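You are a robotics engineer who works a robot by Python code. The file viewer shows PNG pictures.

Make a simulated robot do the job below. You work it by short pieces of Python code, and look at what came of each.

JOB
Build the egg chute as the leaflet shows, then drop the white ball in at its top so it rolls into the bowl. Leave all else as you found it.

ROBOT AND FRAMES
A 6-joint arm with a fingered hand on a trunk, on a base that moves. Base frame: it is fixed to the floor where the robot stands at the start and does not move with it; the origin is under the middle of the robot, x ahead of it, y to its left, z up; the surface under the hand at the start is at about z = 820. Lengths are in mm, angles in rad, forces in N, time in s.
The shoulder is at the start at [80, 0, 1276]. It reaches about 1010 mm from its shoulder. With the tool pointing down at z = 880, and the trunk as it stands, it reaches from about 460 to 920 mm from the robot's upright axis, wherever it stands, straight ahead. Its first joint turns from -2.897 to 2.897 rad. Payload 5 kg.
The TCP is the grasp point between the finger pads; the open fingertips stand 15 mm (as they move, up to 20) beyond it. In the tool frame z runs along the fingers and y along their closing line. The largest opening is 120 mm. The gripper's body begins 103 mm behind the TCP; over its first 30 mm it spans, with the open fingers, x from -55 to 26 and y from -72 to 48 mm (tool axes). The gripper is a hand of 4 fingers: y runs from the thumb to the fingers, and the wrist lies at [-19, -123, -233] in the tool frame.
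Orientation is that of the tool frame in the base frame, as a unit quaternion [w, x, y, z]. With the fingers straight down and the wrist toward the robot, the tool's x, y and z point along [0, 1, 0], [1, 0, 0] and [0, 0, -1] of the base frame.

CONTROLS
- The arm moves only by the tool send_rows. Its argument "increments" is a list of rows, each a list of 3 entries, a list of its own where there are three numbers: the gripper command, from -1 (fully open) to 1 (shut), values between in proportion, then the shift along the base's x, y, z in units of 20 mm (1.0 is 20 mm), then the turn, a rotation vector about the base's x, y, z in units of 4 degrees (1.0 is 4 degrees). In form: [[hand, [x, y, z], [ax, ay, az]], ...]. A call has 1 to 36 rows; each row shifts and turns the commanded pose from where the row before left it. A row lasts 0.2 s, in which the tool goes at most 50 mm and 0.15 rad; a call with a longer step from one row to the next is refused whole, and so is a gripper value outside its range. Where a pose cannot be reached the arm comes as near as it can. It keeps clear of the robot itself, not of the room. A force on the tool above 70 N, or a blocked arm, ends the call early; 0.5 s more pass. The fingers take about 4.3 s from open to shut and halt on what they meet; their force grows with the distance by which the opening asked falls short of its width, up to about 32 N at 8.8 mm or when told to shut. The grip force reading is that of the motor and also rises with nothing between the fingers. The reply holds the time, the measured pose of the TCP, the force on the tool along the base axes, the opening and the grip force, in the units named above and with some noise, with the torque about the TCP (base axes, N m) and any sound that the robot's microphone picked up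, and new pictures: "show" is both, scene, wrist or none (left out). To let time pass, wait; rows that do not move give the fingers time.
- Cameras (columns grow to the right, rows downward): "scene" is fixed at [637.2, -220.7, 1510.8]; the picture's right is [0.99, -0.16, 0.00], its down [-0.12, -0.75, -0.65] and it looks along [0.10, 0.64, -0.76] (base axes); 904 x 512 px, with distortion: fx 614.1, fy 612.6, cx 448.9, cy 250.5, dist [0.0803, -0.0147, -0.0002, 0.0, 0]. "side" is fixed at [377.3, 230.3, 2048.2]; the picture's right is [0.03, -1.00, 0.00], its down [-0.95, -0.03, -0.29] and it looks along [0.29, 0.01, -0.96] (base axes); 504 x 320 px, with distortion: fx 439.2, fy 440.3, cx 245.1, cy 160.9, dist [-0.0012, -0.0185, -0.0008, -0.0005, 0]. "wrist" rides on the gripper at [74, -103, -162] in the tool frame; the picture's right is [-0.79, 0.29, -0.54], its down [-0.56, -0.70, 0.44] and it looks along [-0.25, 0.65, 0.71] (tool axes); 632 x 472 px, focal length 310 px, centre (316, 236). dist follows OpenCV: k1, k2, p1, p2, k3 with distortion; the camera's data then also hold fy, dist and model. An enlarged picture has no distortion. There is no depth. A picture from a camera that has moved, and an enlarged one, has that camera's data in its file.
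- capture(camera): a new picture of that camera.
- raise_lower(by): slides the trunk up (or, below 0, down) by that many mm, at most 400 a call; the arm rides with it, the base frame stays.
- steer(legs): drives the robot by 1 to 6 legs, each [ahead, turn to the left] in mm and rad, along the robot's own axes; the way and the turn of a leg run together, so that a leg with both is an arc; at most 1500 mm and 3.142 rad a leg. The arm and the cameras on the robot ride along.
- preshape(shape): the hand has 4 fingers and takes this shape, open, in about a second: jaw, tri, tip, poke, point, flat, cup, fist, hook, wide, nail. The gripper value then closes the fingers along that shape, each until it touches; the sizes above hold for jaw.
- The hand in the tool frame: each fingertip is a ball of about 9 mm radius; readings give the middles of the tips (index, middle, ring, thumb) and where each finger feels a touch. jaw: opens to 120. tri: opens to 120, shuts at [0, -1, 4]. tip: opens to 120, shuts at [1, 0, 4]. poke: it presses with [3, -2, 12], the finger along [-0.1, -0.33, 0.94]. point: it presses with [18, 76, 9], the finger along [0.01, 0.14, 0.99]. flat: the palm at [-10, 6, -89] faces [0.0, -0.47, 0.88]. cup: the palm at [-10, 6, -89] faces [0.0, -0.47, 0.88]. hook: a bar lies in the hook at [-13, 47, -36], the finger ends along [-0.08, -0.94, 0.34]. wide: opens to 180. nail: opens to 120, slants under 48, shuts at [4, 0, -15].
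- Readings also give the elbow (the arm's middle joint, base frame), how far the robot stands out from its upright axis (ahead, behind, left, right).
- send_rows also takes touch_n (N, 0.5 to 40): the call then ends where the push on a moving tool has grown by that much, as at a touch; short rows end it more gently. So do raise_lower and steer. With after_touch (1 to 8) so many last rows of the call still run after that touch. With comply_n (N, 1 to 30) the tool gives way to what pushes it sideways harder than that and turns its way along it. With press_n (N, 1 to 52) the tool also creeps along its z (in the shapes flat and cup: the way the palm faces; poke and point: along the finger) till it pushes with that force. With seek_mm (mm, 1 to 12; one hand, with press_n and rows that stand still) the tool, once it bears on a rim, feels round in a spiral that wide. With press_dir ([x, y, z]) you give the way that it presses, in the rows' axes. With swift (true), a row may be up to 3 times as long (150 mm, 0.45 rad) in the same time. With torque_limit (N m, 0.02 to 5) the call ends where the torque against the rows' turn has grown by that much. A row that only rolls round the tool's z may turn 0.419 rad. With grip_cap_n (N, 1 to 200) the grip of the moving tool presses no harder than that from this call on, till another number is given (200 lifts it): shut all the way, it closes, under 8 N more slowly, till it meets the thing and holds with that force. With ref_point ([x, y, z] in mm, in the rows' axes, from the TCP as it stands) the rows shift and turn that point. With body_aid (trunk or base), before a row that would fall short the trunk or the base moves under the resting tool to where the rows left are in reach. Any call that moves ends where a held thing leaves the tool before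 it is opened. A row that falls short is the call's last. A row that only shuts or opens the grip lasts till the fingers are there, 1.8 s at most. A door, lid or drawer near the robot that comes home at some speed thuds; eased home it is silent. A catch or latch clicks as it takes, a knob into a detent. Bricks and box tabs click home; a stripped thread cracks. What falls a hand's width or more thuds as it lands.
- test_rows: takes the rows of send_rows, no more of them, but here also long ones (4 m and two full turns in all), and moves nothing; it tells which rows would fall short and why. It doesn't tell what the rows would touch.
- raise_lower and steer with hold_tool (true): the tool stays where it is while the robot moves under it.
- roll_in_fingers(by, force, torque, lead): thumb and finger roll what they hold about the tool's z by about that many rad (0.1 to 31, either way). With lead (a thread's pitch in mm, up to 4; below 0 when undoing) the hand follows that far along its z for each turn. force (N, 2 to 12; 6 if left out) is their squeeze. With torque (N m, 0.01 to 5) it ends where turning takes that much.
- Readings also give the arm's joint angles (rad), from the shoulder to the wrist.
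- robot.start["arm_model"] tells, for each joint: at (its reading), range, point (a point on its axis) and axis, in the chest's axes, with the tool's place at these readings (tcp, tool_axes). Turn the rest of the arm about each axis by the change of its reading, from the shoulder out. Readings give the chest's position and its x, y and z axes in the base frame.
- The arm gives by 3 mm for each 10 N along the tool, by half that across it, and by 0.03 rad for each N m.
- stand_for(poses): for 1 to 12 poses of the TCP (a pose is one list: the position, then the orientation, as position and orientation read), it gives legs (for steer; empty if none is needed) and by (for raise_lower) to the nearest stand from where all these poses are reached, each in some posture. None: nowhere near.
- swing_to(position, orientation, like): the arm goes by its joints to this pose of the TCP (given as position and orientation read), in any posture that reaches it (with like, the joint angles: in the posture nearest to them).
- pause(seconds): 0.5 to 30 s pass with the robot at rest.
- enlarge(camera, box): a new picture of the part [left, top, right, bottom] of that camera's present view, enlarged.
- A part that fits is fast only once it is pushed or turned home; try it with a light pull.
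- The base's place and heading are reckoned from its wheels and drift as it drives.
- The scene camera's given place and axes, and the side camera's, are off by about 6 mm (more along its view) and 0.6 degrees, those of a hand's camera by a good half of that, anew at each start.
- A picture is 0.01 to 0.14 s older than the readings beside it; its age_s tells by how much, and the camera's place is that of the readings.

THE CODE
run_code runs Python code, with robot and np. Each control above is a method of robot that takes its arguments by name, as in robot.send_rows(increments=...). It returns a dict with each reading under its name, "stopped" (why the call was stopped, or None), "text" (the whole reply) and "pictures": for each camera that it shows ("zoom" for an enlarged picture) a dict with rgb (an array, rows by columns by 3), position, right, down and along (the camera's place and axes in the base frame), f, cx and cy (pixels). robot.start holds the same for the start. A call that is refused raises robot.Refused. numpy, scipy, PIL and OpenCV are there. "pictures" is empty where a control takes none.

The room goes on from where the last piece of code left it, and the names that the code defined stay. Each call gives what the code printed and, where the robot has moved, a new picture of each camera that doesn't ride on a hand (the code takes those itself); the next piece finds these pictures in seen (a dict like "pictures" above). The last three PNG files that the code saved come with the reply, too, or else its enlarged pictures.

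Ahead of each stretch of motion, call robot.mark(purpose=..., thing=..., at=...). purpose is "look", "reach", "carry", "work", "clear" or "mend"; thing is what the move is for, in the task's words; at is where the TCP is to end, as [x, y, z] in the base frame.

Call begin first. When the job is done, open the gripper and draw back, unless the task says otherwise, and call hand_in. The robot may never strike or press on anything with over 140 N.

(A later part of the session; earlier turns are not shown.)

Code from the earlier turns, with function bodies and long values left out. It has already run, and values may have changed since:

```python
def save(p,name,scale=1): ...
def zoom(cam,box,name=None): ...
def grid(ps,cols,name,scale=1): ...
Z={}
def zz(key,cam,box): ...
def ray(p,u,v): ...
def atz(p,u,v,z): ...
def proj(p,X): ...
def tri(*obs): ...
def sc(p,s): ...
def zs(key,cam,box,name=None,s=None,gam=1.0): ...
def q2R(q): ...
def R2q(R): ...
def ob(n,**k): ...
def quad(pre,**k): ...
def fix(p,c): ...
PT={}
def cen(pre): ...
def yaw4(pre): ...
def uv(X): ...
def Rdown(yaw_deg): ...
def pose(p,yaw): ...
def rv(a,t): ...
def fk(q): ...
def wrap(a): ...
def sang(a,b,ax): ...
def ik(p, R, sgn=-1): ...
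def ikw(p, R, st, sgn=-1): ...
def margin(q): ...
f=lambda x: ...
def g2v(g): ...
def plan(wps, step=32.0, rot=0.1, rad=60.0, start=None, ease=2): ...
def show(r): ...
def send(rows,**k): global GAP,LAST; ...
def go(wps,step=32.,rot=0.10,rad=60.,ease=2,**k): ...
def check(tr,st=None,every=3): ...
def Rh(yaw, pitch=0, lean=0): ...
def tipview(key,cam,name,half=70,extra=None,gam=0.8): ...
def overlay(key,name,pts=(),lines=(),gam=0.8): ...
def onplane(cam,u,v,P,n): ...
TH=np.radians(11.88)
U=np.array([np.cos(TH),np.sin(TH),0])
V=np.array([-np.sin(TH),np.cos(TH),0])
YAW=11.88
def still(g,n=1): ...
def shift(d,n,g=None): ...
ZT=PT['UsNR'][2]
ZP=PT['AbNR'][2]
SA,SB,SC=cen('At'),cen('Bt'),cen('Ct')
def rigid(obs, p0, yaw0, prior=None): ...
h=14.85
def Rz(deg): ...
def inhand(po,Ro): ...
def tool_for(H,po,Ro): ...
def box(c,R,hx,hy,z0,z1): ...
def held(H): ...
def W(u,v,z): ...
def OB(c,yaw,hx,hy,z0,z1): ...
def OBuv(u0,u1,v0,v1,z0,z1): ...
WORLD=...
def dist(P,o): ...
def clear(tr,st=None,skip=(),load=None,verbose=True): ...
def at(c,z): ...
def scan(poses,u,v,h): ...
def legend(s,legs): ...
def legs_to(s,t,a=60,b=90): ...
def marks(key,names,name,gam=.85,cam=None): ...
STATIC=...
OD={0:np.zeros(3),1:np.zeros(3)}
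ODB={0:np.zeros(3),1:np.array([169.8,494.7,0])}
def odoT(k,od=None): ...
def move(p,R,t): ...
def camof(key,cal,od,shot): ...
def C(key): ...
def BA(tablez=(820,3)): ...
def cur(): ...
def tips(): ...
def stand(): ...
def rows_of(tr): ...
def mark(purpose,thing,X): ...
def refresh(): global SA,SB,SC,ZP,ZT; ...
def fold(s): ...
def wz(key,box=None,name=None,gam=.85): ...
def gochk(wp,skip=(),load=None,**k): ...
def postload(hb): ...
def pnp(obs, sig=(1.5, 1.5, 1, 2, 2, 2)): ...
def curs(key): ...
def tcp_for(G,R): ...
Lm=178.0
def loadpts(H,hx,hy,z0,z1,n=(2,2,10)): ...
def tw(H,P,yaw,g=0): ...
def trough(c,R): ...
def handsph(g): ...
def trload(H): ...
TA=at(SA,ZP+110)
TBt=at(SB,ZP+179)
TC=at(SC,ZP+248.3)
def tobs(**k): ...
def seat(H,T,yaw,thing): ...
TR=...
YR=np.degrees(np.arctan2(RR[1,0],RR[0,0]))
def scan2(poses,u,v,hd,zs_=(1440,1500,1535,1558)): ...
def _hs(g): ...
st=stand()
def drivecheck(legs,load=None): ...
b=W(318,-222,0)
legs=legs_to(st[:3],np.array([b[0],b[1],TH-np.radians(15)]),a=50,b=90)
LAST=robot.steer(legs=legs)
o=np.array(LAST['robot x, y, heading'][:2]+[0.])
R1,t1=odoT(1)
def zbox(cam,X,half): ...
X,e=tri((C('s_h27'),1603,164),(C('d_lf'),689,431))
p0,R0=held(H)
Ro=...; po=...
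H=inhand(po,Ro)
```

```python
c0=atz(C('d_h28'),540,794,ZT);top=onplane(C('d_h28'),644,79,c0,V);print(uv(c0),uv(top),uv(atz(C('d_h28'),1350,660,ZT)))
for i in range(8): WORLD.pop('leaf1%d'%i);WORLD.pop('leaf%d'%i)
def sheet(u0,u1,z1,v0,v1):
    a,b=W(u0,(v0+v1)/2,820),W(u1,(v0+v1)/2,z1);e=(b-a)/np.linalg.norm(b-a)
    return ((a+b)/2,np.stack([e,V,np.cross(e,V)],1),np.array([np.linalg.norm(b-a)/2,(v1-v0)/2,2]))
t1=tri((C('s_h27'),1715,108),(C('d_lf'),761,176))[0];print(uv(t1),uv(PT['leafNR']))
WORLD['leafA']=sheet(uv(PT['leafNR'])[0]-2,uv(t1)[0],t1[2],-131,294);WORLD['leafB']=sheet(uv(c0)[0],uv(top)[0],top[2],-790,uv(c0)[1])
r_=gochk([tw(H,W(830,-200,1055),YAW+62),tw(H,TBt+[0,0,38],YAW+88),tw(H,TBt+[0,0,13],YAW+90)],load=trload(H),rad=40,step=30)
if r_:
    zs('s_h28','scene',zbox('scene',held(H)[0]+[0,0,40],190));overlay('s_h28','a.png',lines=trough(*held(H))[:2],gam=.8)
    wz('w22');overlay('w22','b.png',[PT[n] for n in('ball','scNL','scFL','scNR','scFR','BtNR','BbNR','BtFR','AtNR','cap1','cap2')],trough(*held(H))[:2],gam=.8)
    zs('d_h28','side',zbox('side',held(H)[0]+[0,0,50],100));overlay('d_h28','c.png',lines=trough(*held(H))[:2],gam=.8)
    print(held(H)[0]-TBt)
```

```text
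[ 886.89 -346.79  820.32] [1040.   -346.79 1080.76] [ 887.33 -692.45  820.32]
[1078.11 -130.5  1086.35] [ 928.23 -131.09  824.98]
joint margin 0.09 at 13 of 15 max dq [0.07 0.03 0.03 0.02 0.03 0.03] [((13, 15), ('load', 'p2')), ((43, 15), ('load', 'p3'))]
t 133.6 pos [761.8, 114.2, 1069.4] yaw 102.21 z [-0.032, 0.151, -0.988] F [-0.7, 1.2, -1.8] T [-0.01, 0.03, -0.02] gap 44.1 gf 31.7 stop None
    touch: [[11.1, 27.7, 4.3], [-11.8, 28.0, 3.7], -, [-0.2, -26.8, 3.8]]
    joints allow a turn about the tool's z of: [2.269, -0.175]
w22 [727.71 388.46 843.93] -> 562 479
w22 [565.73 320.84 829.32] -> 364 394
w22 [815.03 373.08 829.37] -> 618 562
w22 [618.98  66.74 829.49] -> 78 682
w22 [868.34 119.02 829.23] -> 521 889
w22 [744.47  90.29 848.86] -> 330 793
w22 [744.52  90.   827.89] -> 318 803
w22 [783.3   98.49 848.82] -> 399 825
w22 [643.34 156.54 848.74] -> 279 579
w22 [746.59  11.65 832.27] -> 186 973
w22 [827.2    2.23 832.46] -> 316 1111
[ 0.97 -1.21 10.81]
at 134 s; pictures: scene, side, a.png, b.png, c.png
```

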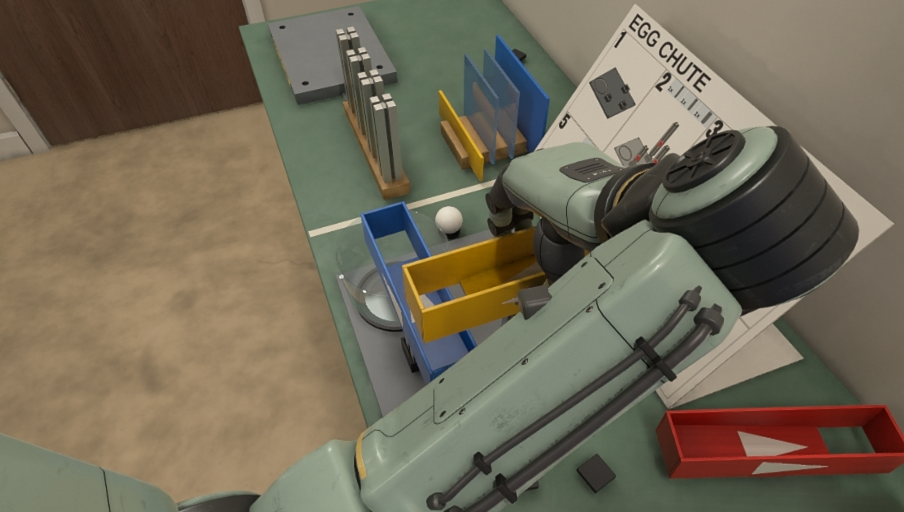

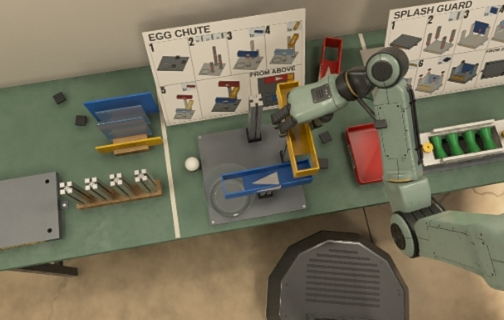

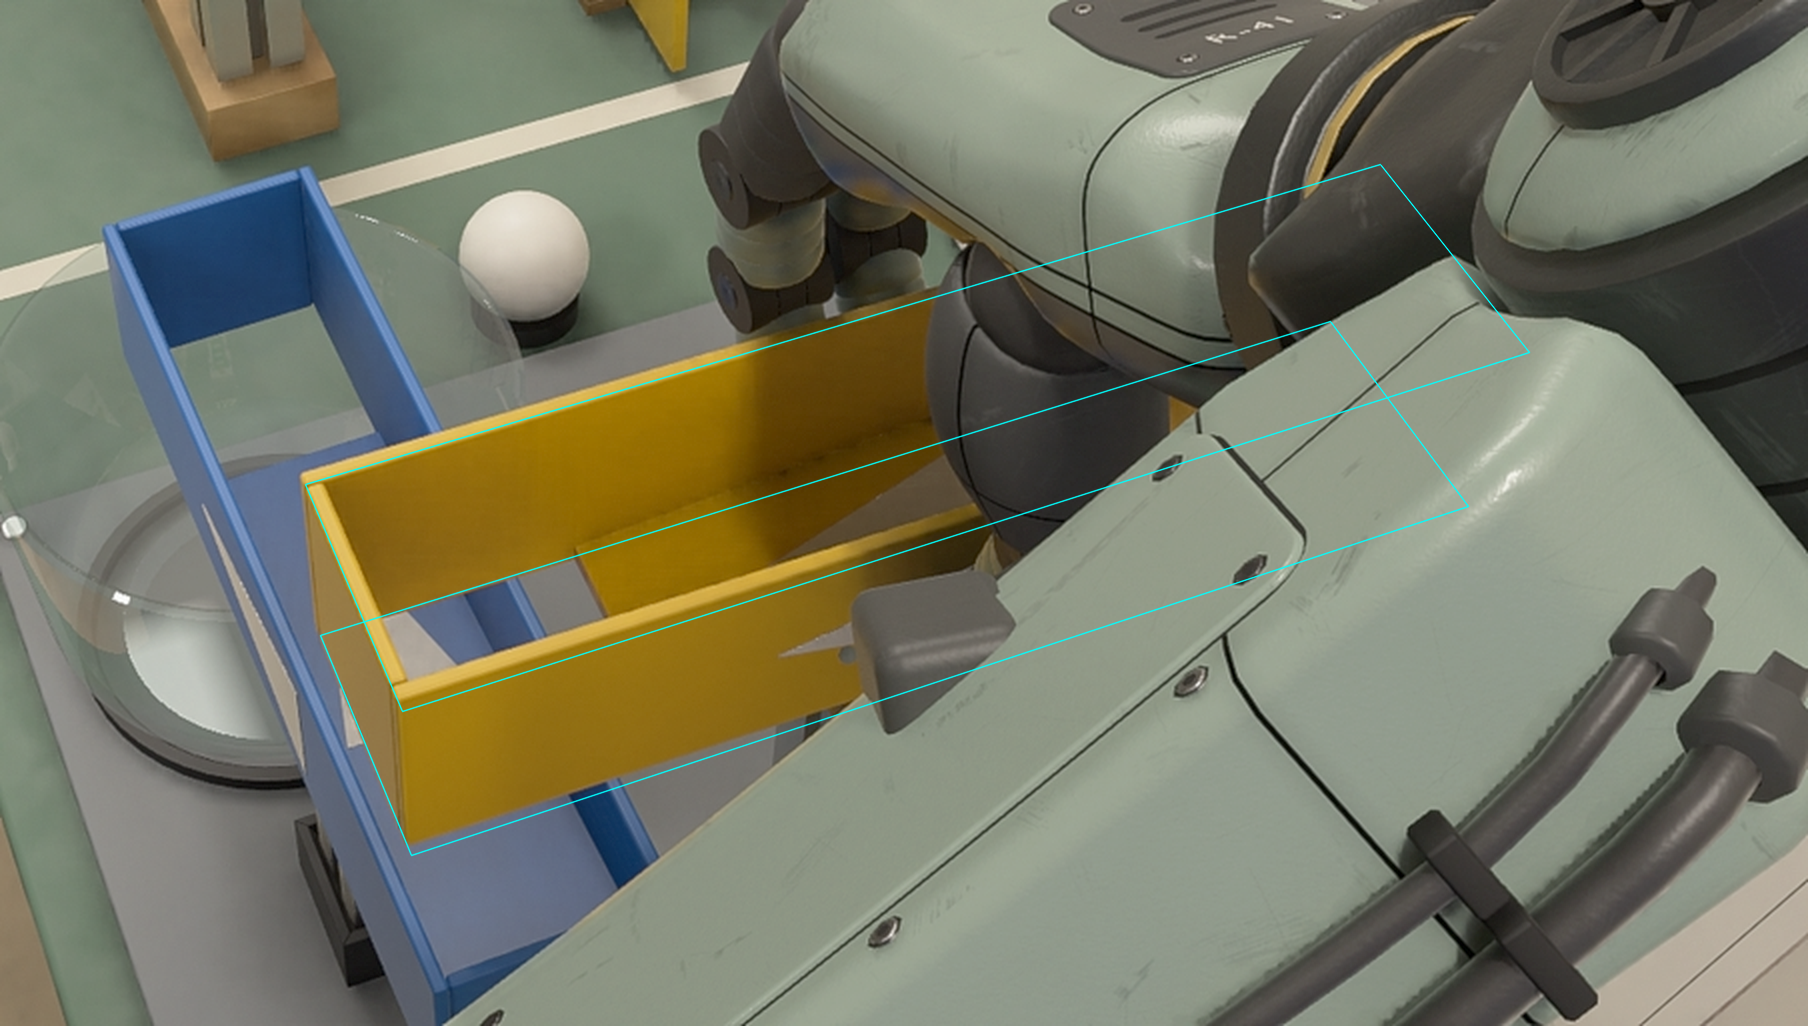

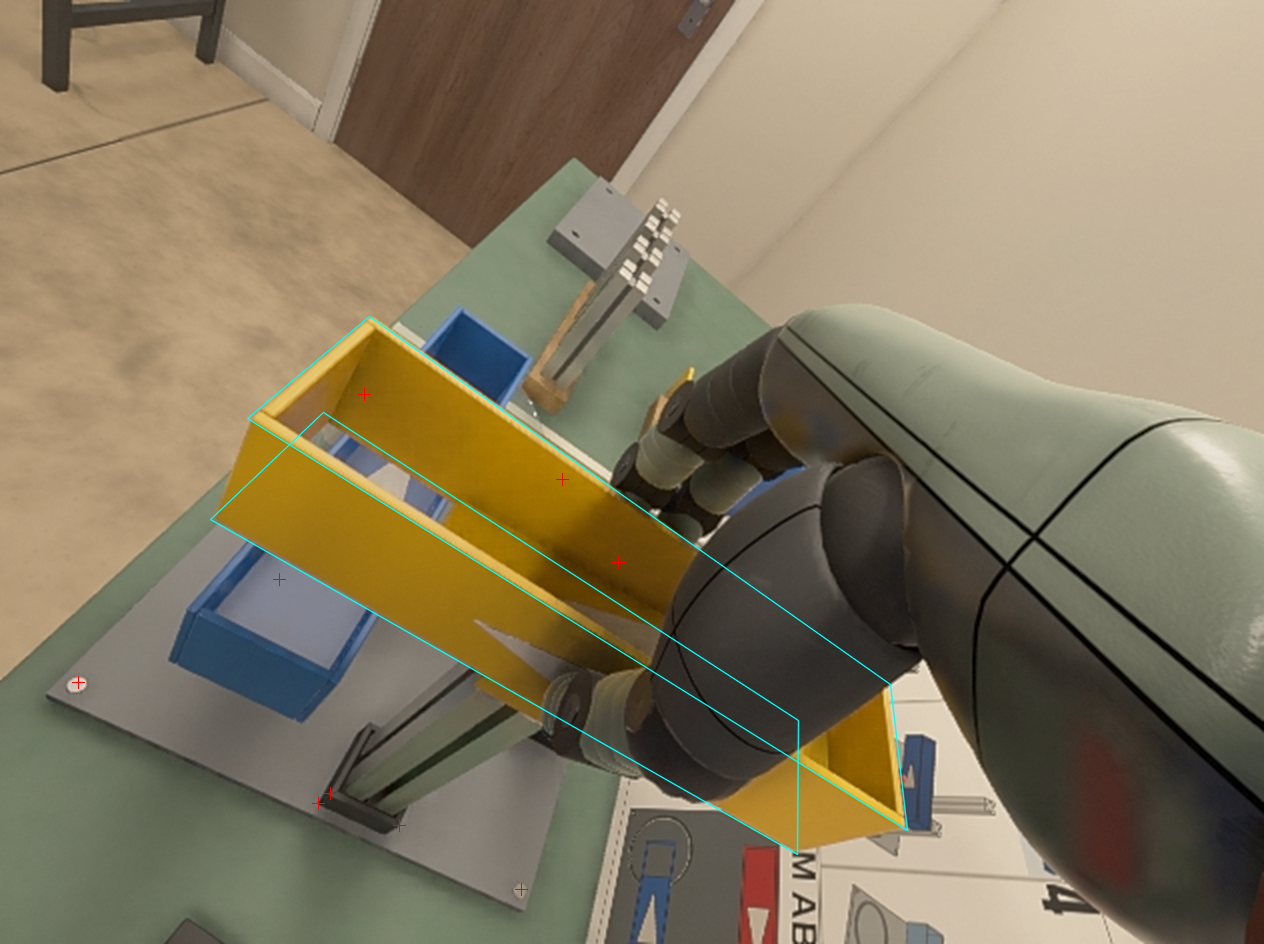

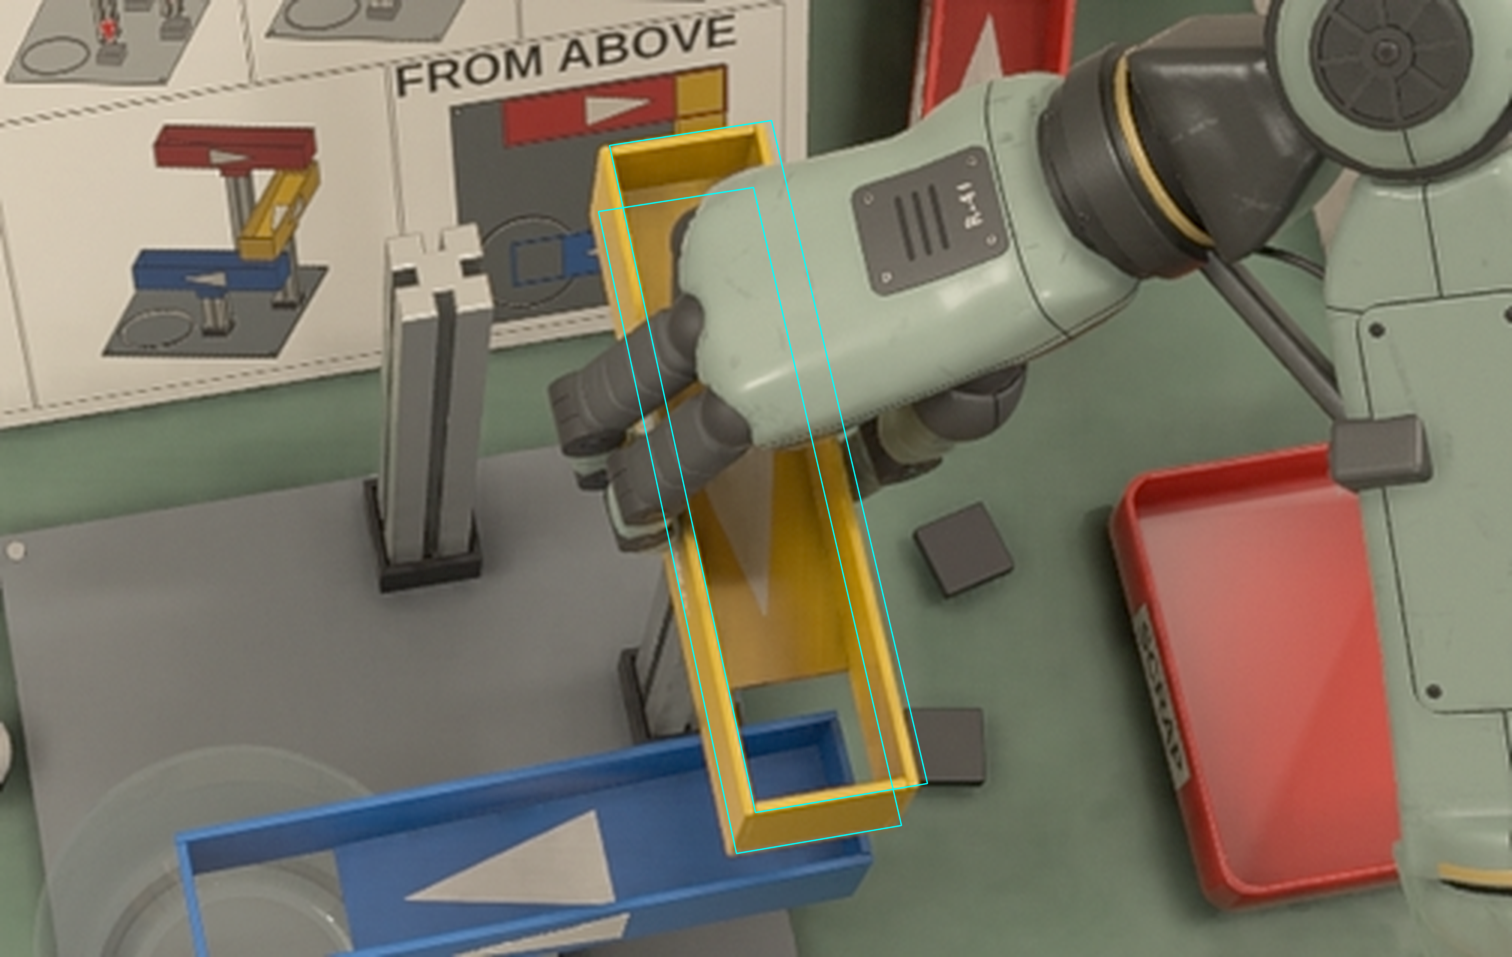

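```python
pnp([('w22','scNR',(76.5,685)),('w22','scFR',(520.5,891)),('w22','hNR',(575.5,234)),('w22','hFR',(657,301))])
po,Ro=rigid(tobs(s_h28=dict(tFL=(301,475),tNL=(396,701),bNL=(406,846)),d_h28=dict(tFL=(746,815),tNL=(919,786),bFL=(728,855),tFR=(603,147),tNR=(767,122)),w22=dict(tFL=(372,317),tNL=(252,417),bNL=(214,518),tNR=(905,826),bNR=(797,849))),TBt,YAW+90)
overlay('d_h28','c.png',lines=trough(po,Ro)[:6])
wz('w22_z',[150,290,310,430]);overlay('w22_z','b.png',lines=box(po,Ro,20,20,0,22)[:1]+box(at(SB,ZP),Rz(YAW),h,h,0,Lm));
```

```text
shot w22 [-0.33  1.05  0.03 -0.22  0.04 -0.76] res [-0.2 -0.8  0.4 -0.1  0.1  1.  -0.2  0.3]
res px [ 0.2  1.1  0.5  0.9  0.3  0.1 -0.4 -1.3 -1.4 -0.5 -0.6 -0.6 -0.1 -0.6 -2.2 -0.1 -1.  -1.4 -1.3 -1.3  0.2 -1.2  0.6  0.3 -0.6  1.7]
pos [ 760.39  114.95 1017.01] d [ 0.6   1.07 10.14] rot mrad [ 3.18  3.23 -6.64] sd [0.2  0.44 0.34 6.71 2.86 1.78]
at 134 s; pictures: c.png, b.png
```

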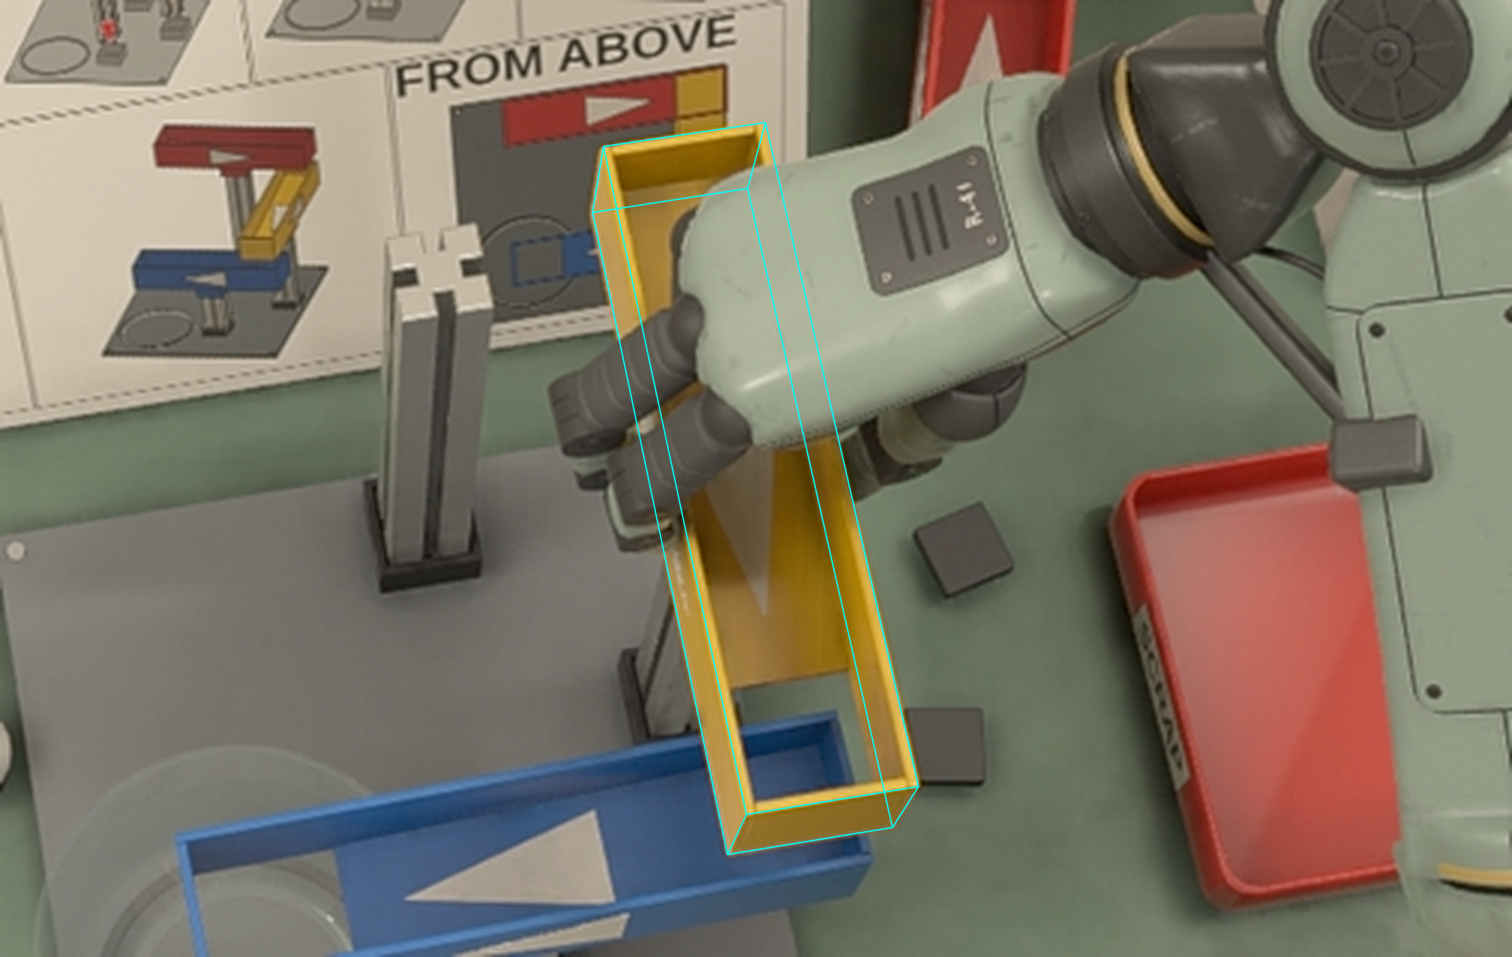

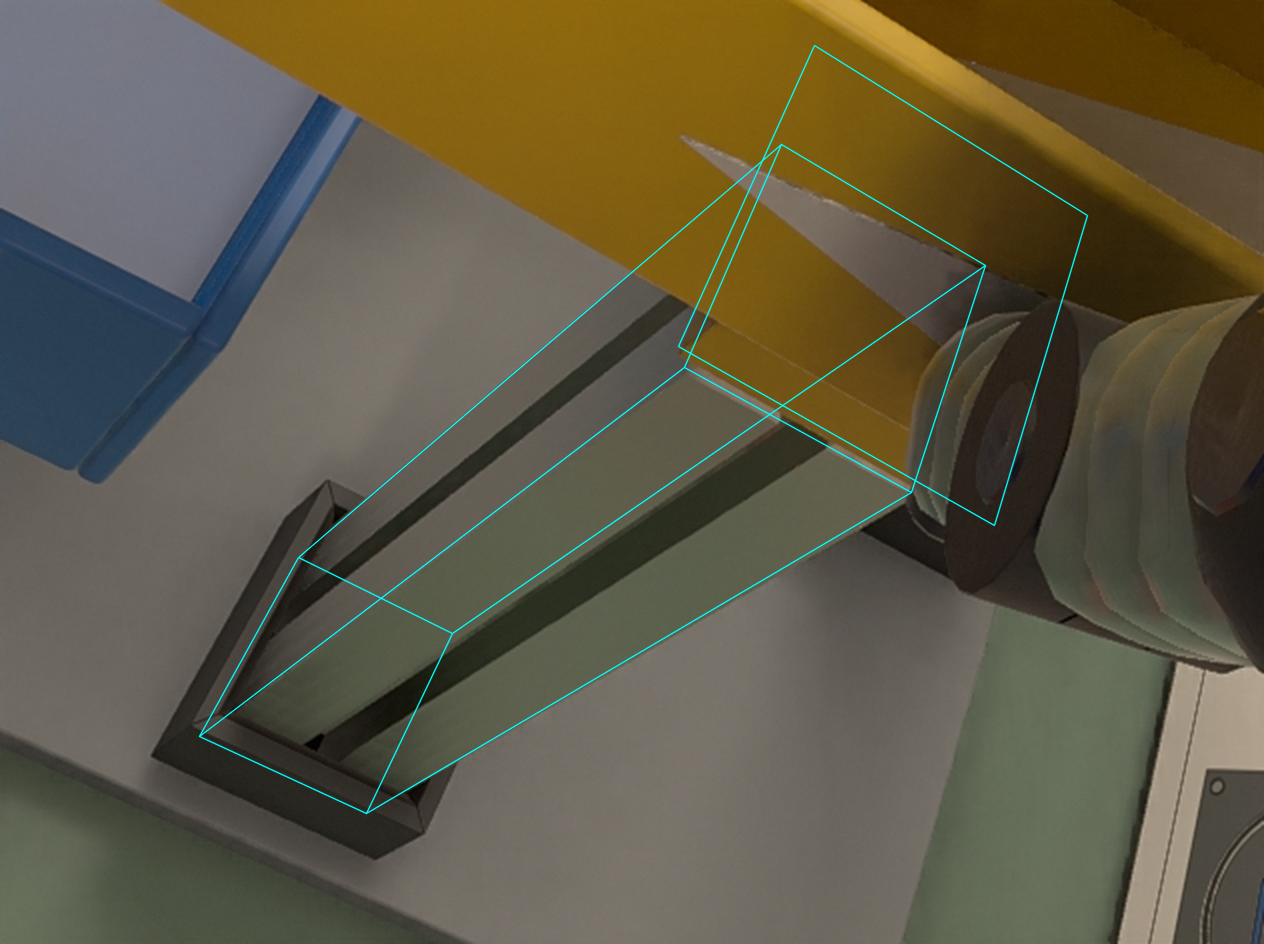

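```python
H=inhand(po-[0,0.4,0],Ro)
seat(H,TBt,YAW+90,'yellow trough')
TYf=trough(TBt-[0,0,20.5],Rz(YAW+90))
zs('s_h29','scene',zbox('scene',held(H)[0]+[0,0,40],190));overlay('s_h29','a.png',lines=TYf[:2],gam=.8)
zs('d_h29','side',zbox('side',held(H)[0]+[0,0,50],100));overlay('d_h29','c.png',lines=TYf[:2],gam=.8)
wz('w23');overlay('w23','b.png',lines=TYf[:2]+TYf[-1:]);
```

```text
t 135.2 pos [761.9, 115.0, 1053.7] yaw 102.72 z [-0.023, 0.15, -0.988] F [0.0, -1.0, -1.2] T [-0.01, 0.02, 0.01] gap 44.1 gf 31.6 stop None
    touch: [[11.0, 27.3, 3.7], [-12.3, 28.2, 4.0], -, [0.3, -26.8, 4.4]]
    joints allow a turn about the tool's z of: [2.443, -0.349]
[ 1.24  1.42 -5.55]
t 137.7 pos [761.0, 115.2, 1039.1] yaw 102.60 z [-0.023, 0.15, -0.988] F [-0.6, 0.8, 2.3] T [0.02, 0.04, -0.03] gap 43.9 gf 31.9 stop stopped in row 9: the force on the tool changed by as much as was asked; the commanded pose now lies on the row's line, as far along as the tool got
    touch: [[11.3, 28.5, 3.8], [-11.7, 27.5, 3.8], -, [0.0, -27.0, 3.8]]
    joints allow a turn about the tool's z of: [2.443, -0.349]
    stopped in row 9: the force on the tool changed by as much as was asked; the commanded pose now lies on the row's line, as far along as the tool got
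[  0.34   1.63 -20.15]
at 138 s; pictures: scene, side, a.png, c.png, b.png
```

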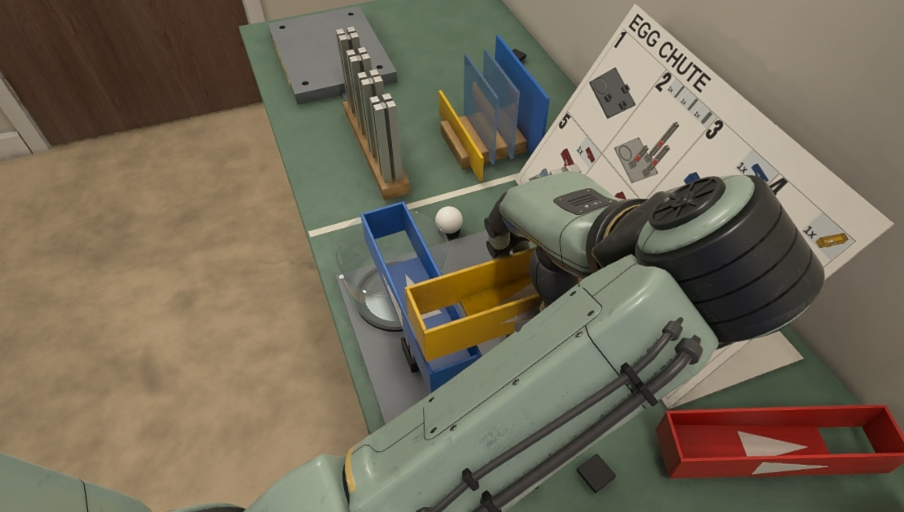

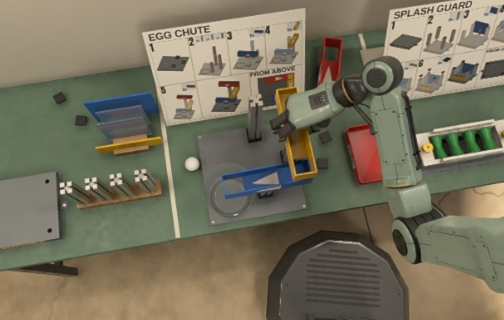

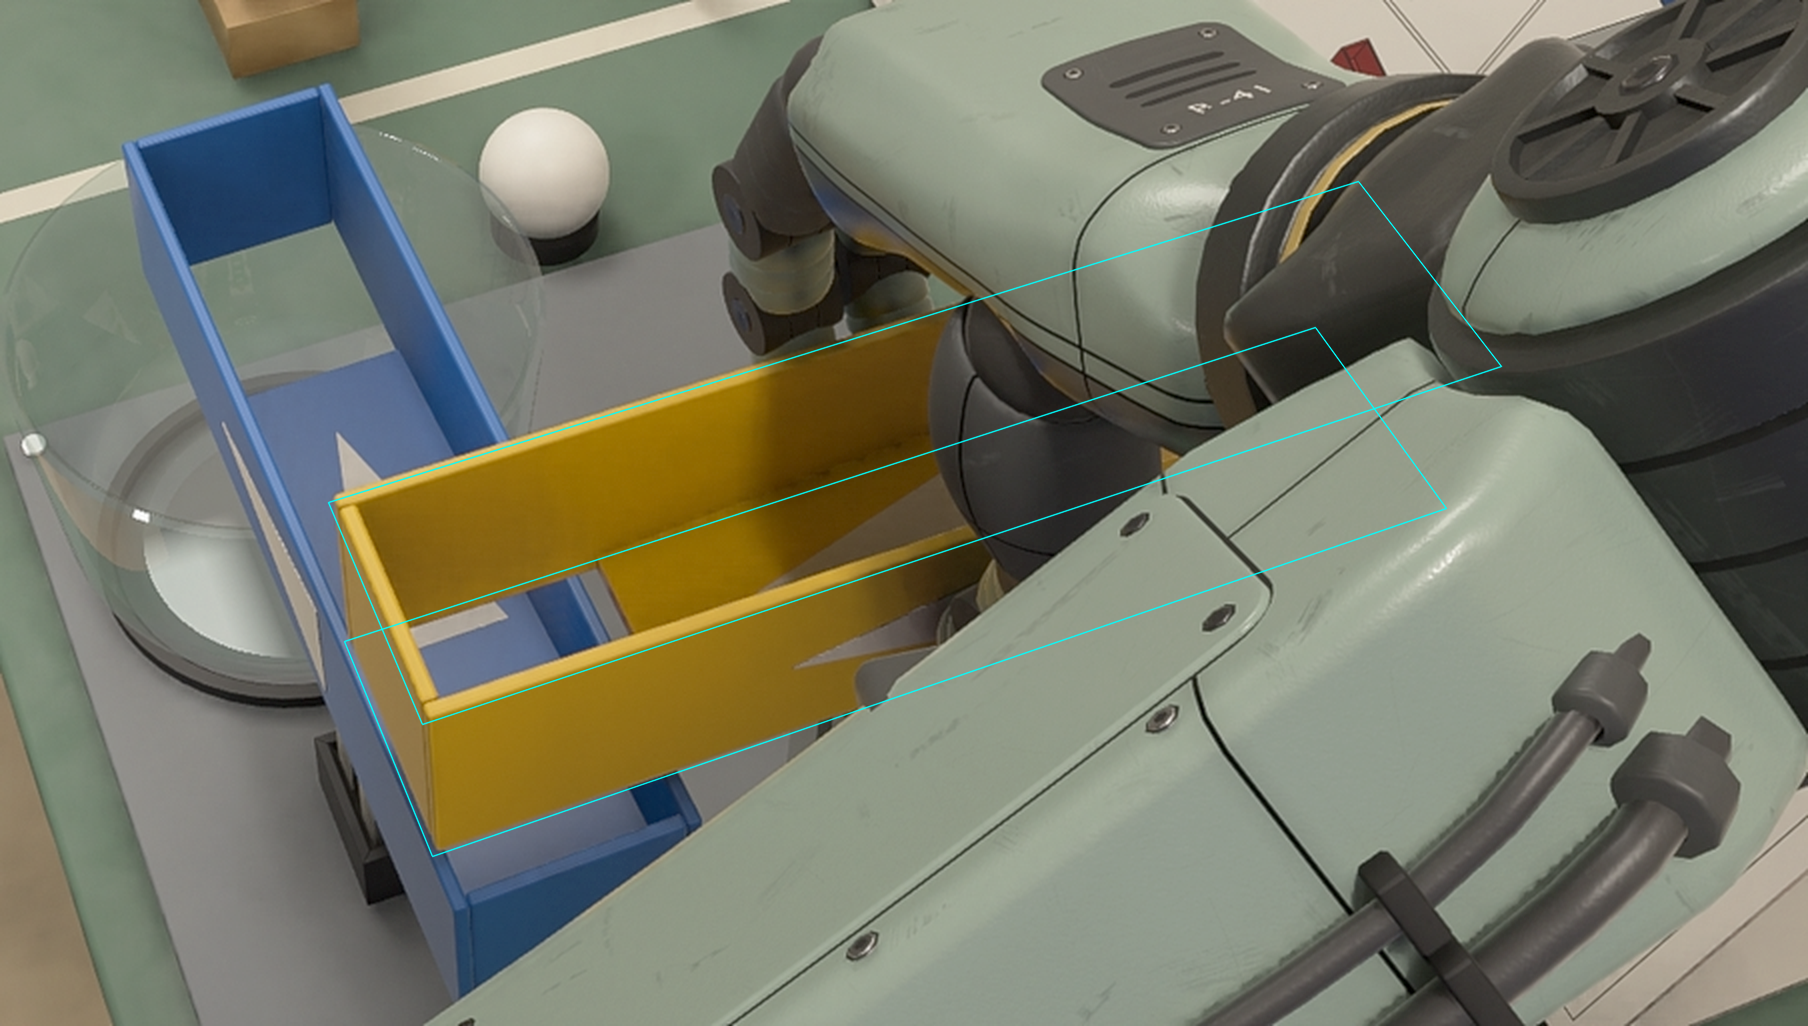

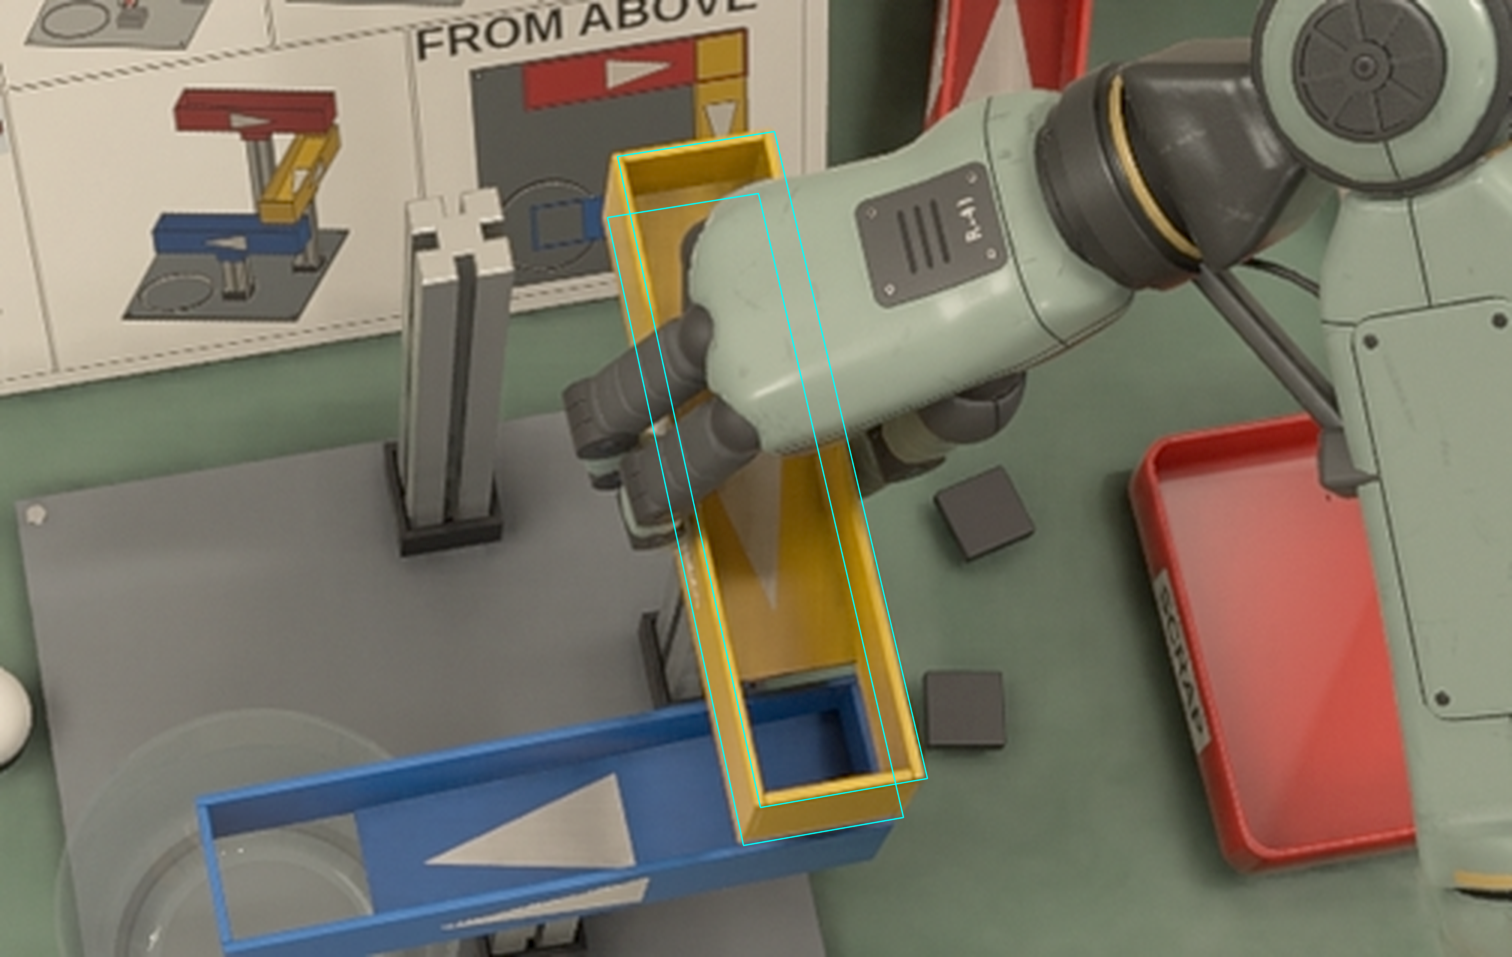

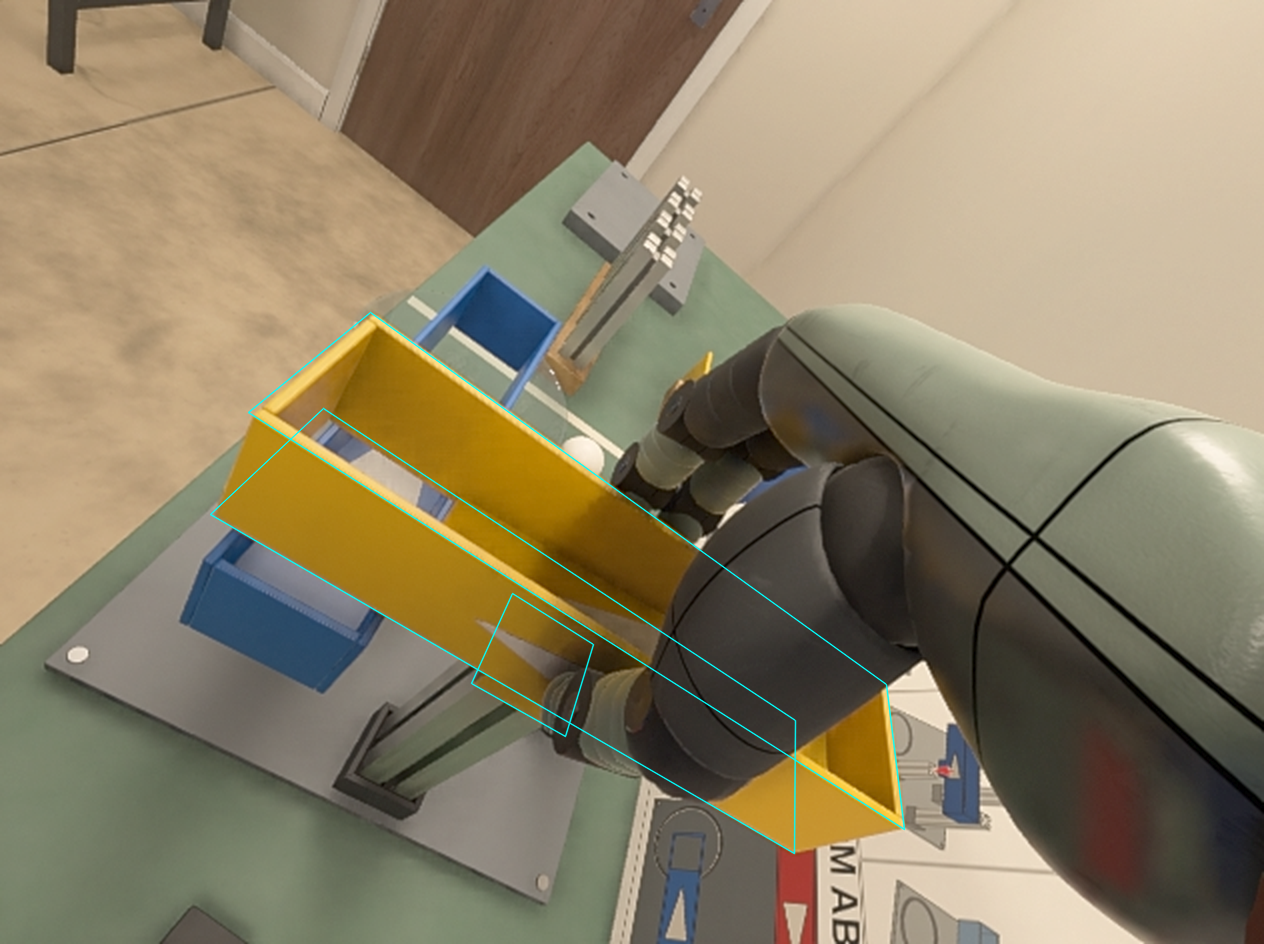

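```python
WORLD['yellow']=OB(SB,YAW+90,27,113.5,1008,1056);WORLD['red']=OB(TR,YR,27,113.5,820,890)
OD[2][:2]+=[-0.2,0.7]
for pitch in(4,7,10):
    for lean in(0,-10,-18):
        R=Rh(YR,pitch,lean);m,b=clear([(tcp_for(at(TR,870),R),R,64)],skip=['red'],verbose=False)
        R2=Rh(YAW,pitch,lean);m2,b2=clear([(tcp_for(TC+[0,0,z],R2),R2,64) for z in(29,90)],skip=['p3'],verbose=False)
        print(pitch,lean,'%.2f'%m,sorted([(v[0],k) for k,v in b.items()])[:4],'| %.2f'%m2,sorted([(v[0],k) for k,v in b2.items()])[:2])
```

```text
4 0 0.48 [(6, ('hand', 'leafB')), (9, ('arm', 'leafB')), (13, ('hand', 'leafA')), (23, ('arm', 'cam'))] | 0.19 [(61, ('hand', 'yellow')), (82, ('arm', 'cam'))]
4 -10 0.74 [(8, ('hand', 'leafA')), (31, ('hand', 'leafB')), (36, ('hand', 'table')), (42, ('arm', 'leafB'))] | 0.15 [(63, ('hand', 'yellow')), (83, ('arm', 'cam'))]
4 -18 0.86 [(5, ('hand', 'leafA')), (36, ('hand', 'table')), (50, ('hand', 'leafB')), (56, ('arm', 'cam'))] | 0.13 [(63, ('hand', 'yellow')), (85, ('arm', 'cam'))]
7 0 0.44 [(0, ('hand', 'leafB')), (9, ('arm', 'leafB')), (14, ('hand', 'leafA')), (21, ('arm', 'cam'))] | 0.24 [(62, ('hand', 'yellow')), (84, ('arm', 'cam'))]
7 -10 0.71 [(9, ('hand', 'leafA')), (25, ('hand', 'leafB')), (34, ('hand', 'table')), (40, ('arm', 'leafB'))] | 0.19 [(61, ('hand', 'yellow')), (85, ('arm', 'cam'))]
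7 -18 0.85 [(6, ('hand', 'leafA')), (34, ('hand', 'table')), (44, ('hand', 'leafB')), (54, ('arm', 'cam'))] | 0.17 [(61, ('hand', 'yellow')), (86, ('arm', 'cam'))]
10 0 0.39 [(-6, ('hand', 'leafB')), (8, ('arm', 'leafB')), (15, ('hand', 'leafA')), (19, ('arm', 'cam'))] | 0.29 [(61, ('hand', 'yellow')), (85, ('arm', 'cam'))]
10 -10 0.67 [(10, ('hand', 'leafA')), (19, ('hand', 'leafB')), (32, ('hand', 'table')), (38, ('arm', 'leafB'))] | 0.25 [(60, ('hand', 'yellow')), (86, ('arm', 'cam'))]
10 -18 0.81 [(8, ('hand', 'leafA')), (32, ('hand', 'table')), (38, ('hand', 'leafB')), (53, ('arm', 'cam'))] | 0.22 [(59, ('hand', 'yellow')), (87, ('arm', 'cam'))]
at 138 s; pictures: none, as the robot has not moved
```

```python
RRm=Rz(YR);Rg=Rh(YR,9,-10);Pg=tcp_for(at(TR,870),Rg);ey=RRm[:,0]
p,R=cur()
wp=[(p+[0,0,62],Rh(YAW+90,9,-2),66),(W(850,-170,1100),Rh(93,9,-10),66),(Pg-16*ey+[0,0,135]-12*U,Rg,66),(Pg-6*ey+[0,0,48],Rg,66)]
tr=plan(wp,rad=25,step=30,start=(p,R,64));m,b=clear(tr);t=robot.test_rows(increments=rows_of(tr))['text'];print(t)
clear(plan([(Pg-ey+[0,0,32],Rg,64),(Pg-ey,Rg,64)],step=5,start=wp[-1]))
if m>0.04 and 'every row' in t and min(v[0] for v in b.values())>=2:
    mark('clear','yellow trough',p+[0,0,62]);send(still(64,1));mark('reach','red trough',Pg);send(rows_of(tr))
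    wz('w24');overlay('w24','a.png',[PT['leafNR'],PT['scFR']],trough(TR,RRm)[:2])
    zs('d_h30','side',[260,10,420,130]);overlay('d_h30','b.png',list(tips()),trough(TR,RRm)[:2])
    zs('s_h30','scene',[340,190,700,410]);overlay('s_h30','c.png',lines=TYf[:2]+trough(TA-[0,0,20.3],Rz(YAW))[:2],gam=.8);
```

```text
joint margin 0.09 at 4 of 17 max dq [0.06 0.04 0.11 0.03 0.07 0.06] [((2, 0), ('hand', 'yellow')), ((20, 17), ('hand', 'leafA')), ((20, 17), ('hand', 'red')), ((25, 0), ('hand', 'p2')), ((42, 17), ('hand', 'leafB'))]
every row is in reach
fingertips at the last pose, as now bent (base frame): [[1008.0, 30.0, 918.0], [1030.0, 27.0, 922.0], [1033.0, -24.0, 1001.0], [1013.0, -38.0, 912.0]]
joint margin 0.65 at 0 of 12 max dq [0.   0.   0.02 0.   0.01 0.01] [((3, 8), ('hand', 'red')), ((10, 7), ('hand', 'leafA')), ((21, 12), ('hand', 'leafB')), ((32, 12), ('hand', 'table')), ((39, 12), ('arm', 'leafB')), ((41, 12), ('arm', 'cam'))]
t 139.2 pos [760.1, 114.5, 1038.5] yaw 102.72 z [-0.023, 0.15, -0.988] F [-0.3, -0.2, 0.6] T [0.02, 0.04, 0.03] gap 65.3 gf 0.0 stop None
    mean force: [-0.06, -0.03, 1.02]
    joints allow a turn about the tool's z of: [2.443, -0.349]
t 143.0 pos [1014.6, -5.3, 919.5] yaw 86.01 z [0.184, 0.132, -0.974] F [-0.3, 0.0, -0.3] T [-0.02, 0.0, -0.04] gap 65.5 gf 0.0 stop None
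    joints allow a turn about the tool's z of: [4.014, -1.047]
w24 [935.33  62.8  824.98] -> 369 447
w24 [868.34 119.02 829.23] -> 298 273
d_h30 [1004.92   31.28  919.36] -> 591 464
d_h30 [1028.2    29.59  922.96] -> 596 402
d_h30 [1031.    -31.88  988.52] -> 806 302
d_h30 [1008.88  -53.7   910.36] -> 820 473
at 143 s; pictures: scene, side, a.png, b.png, c.png
```

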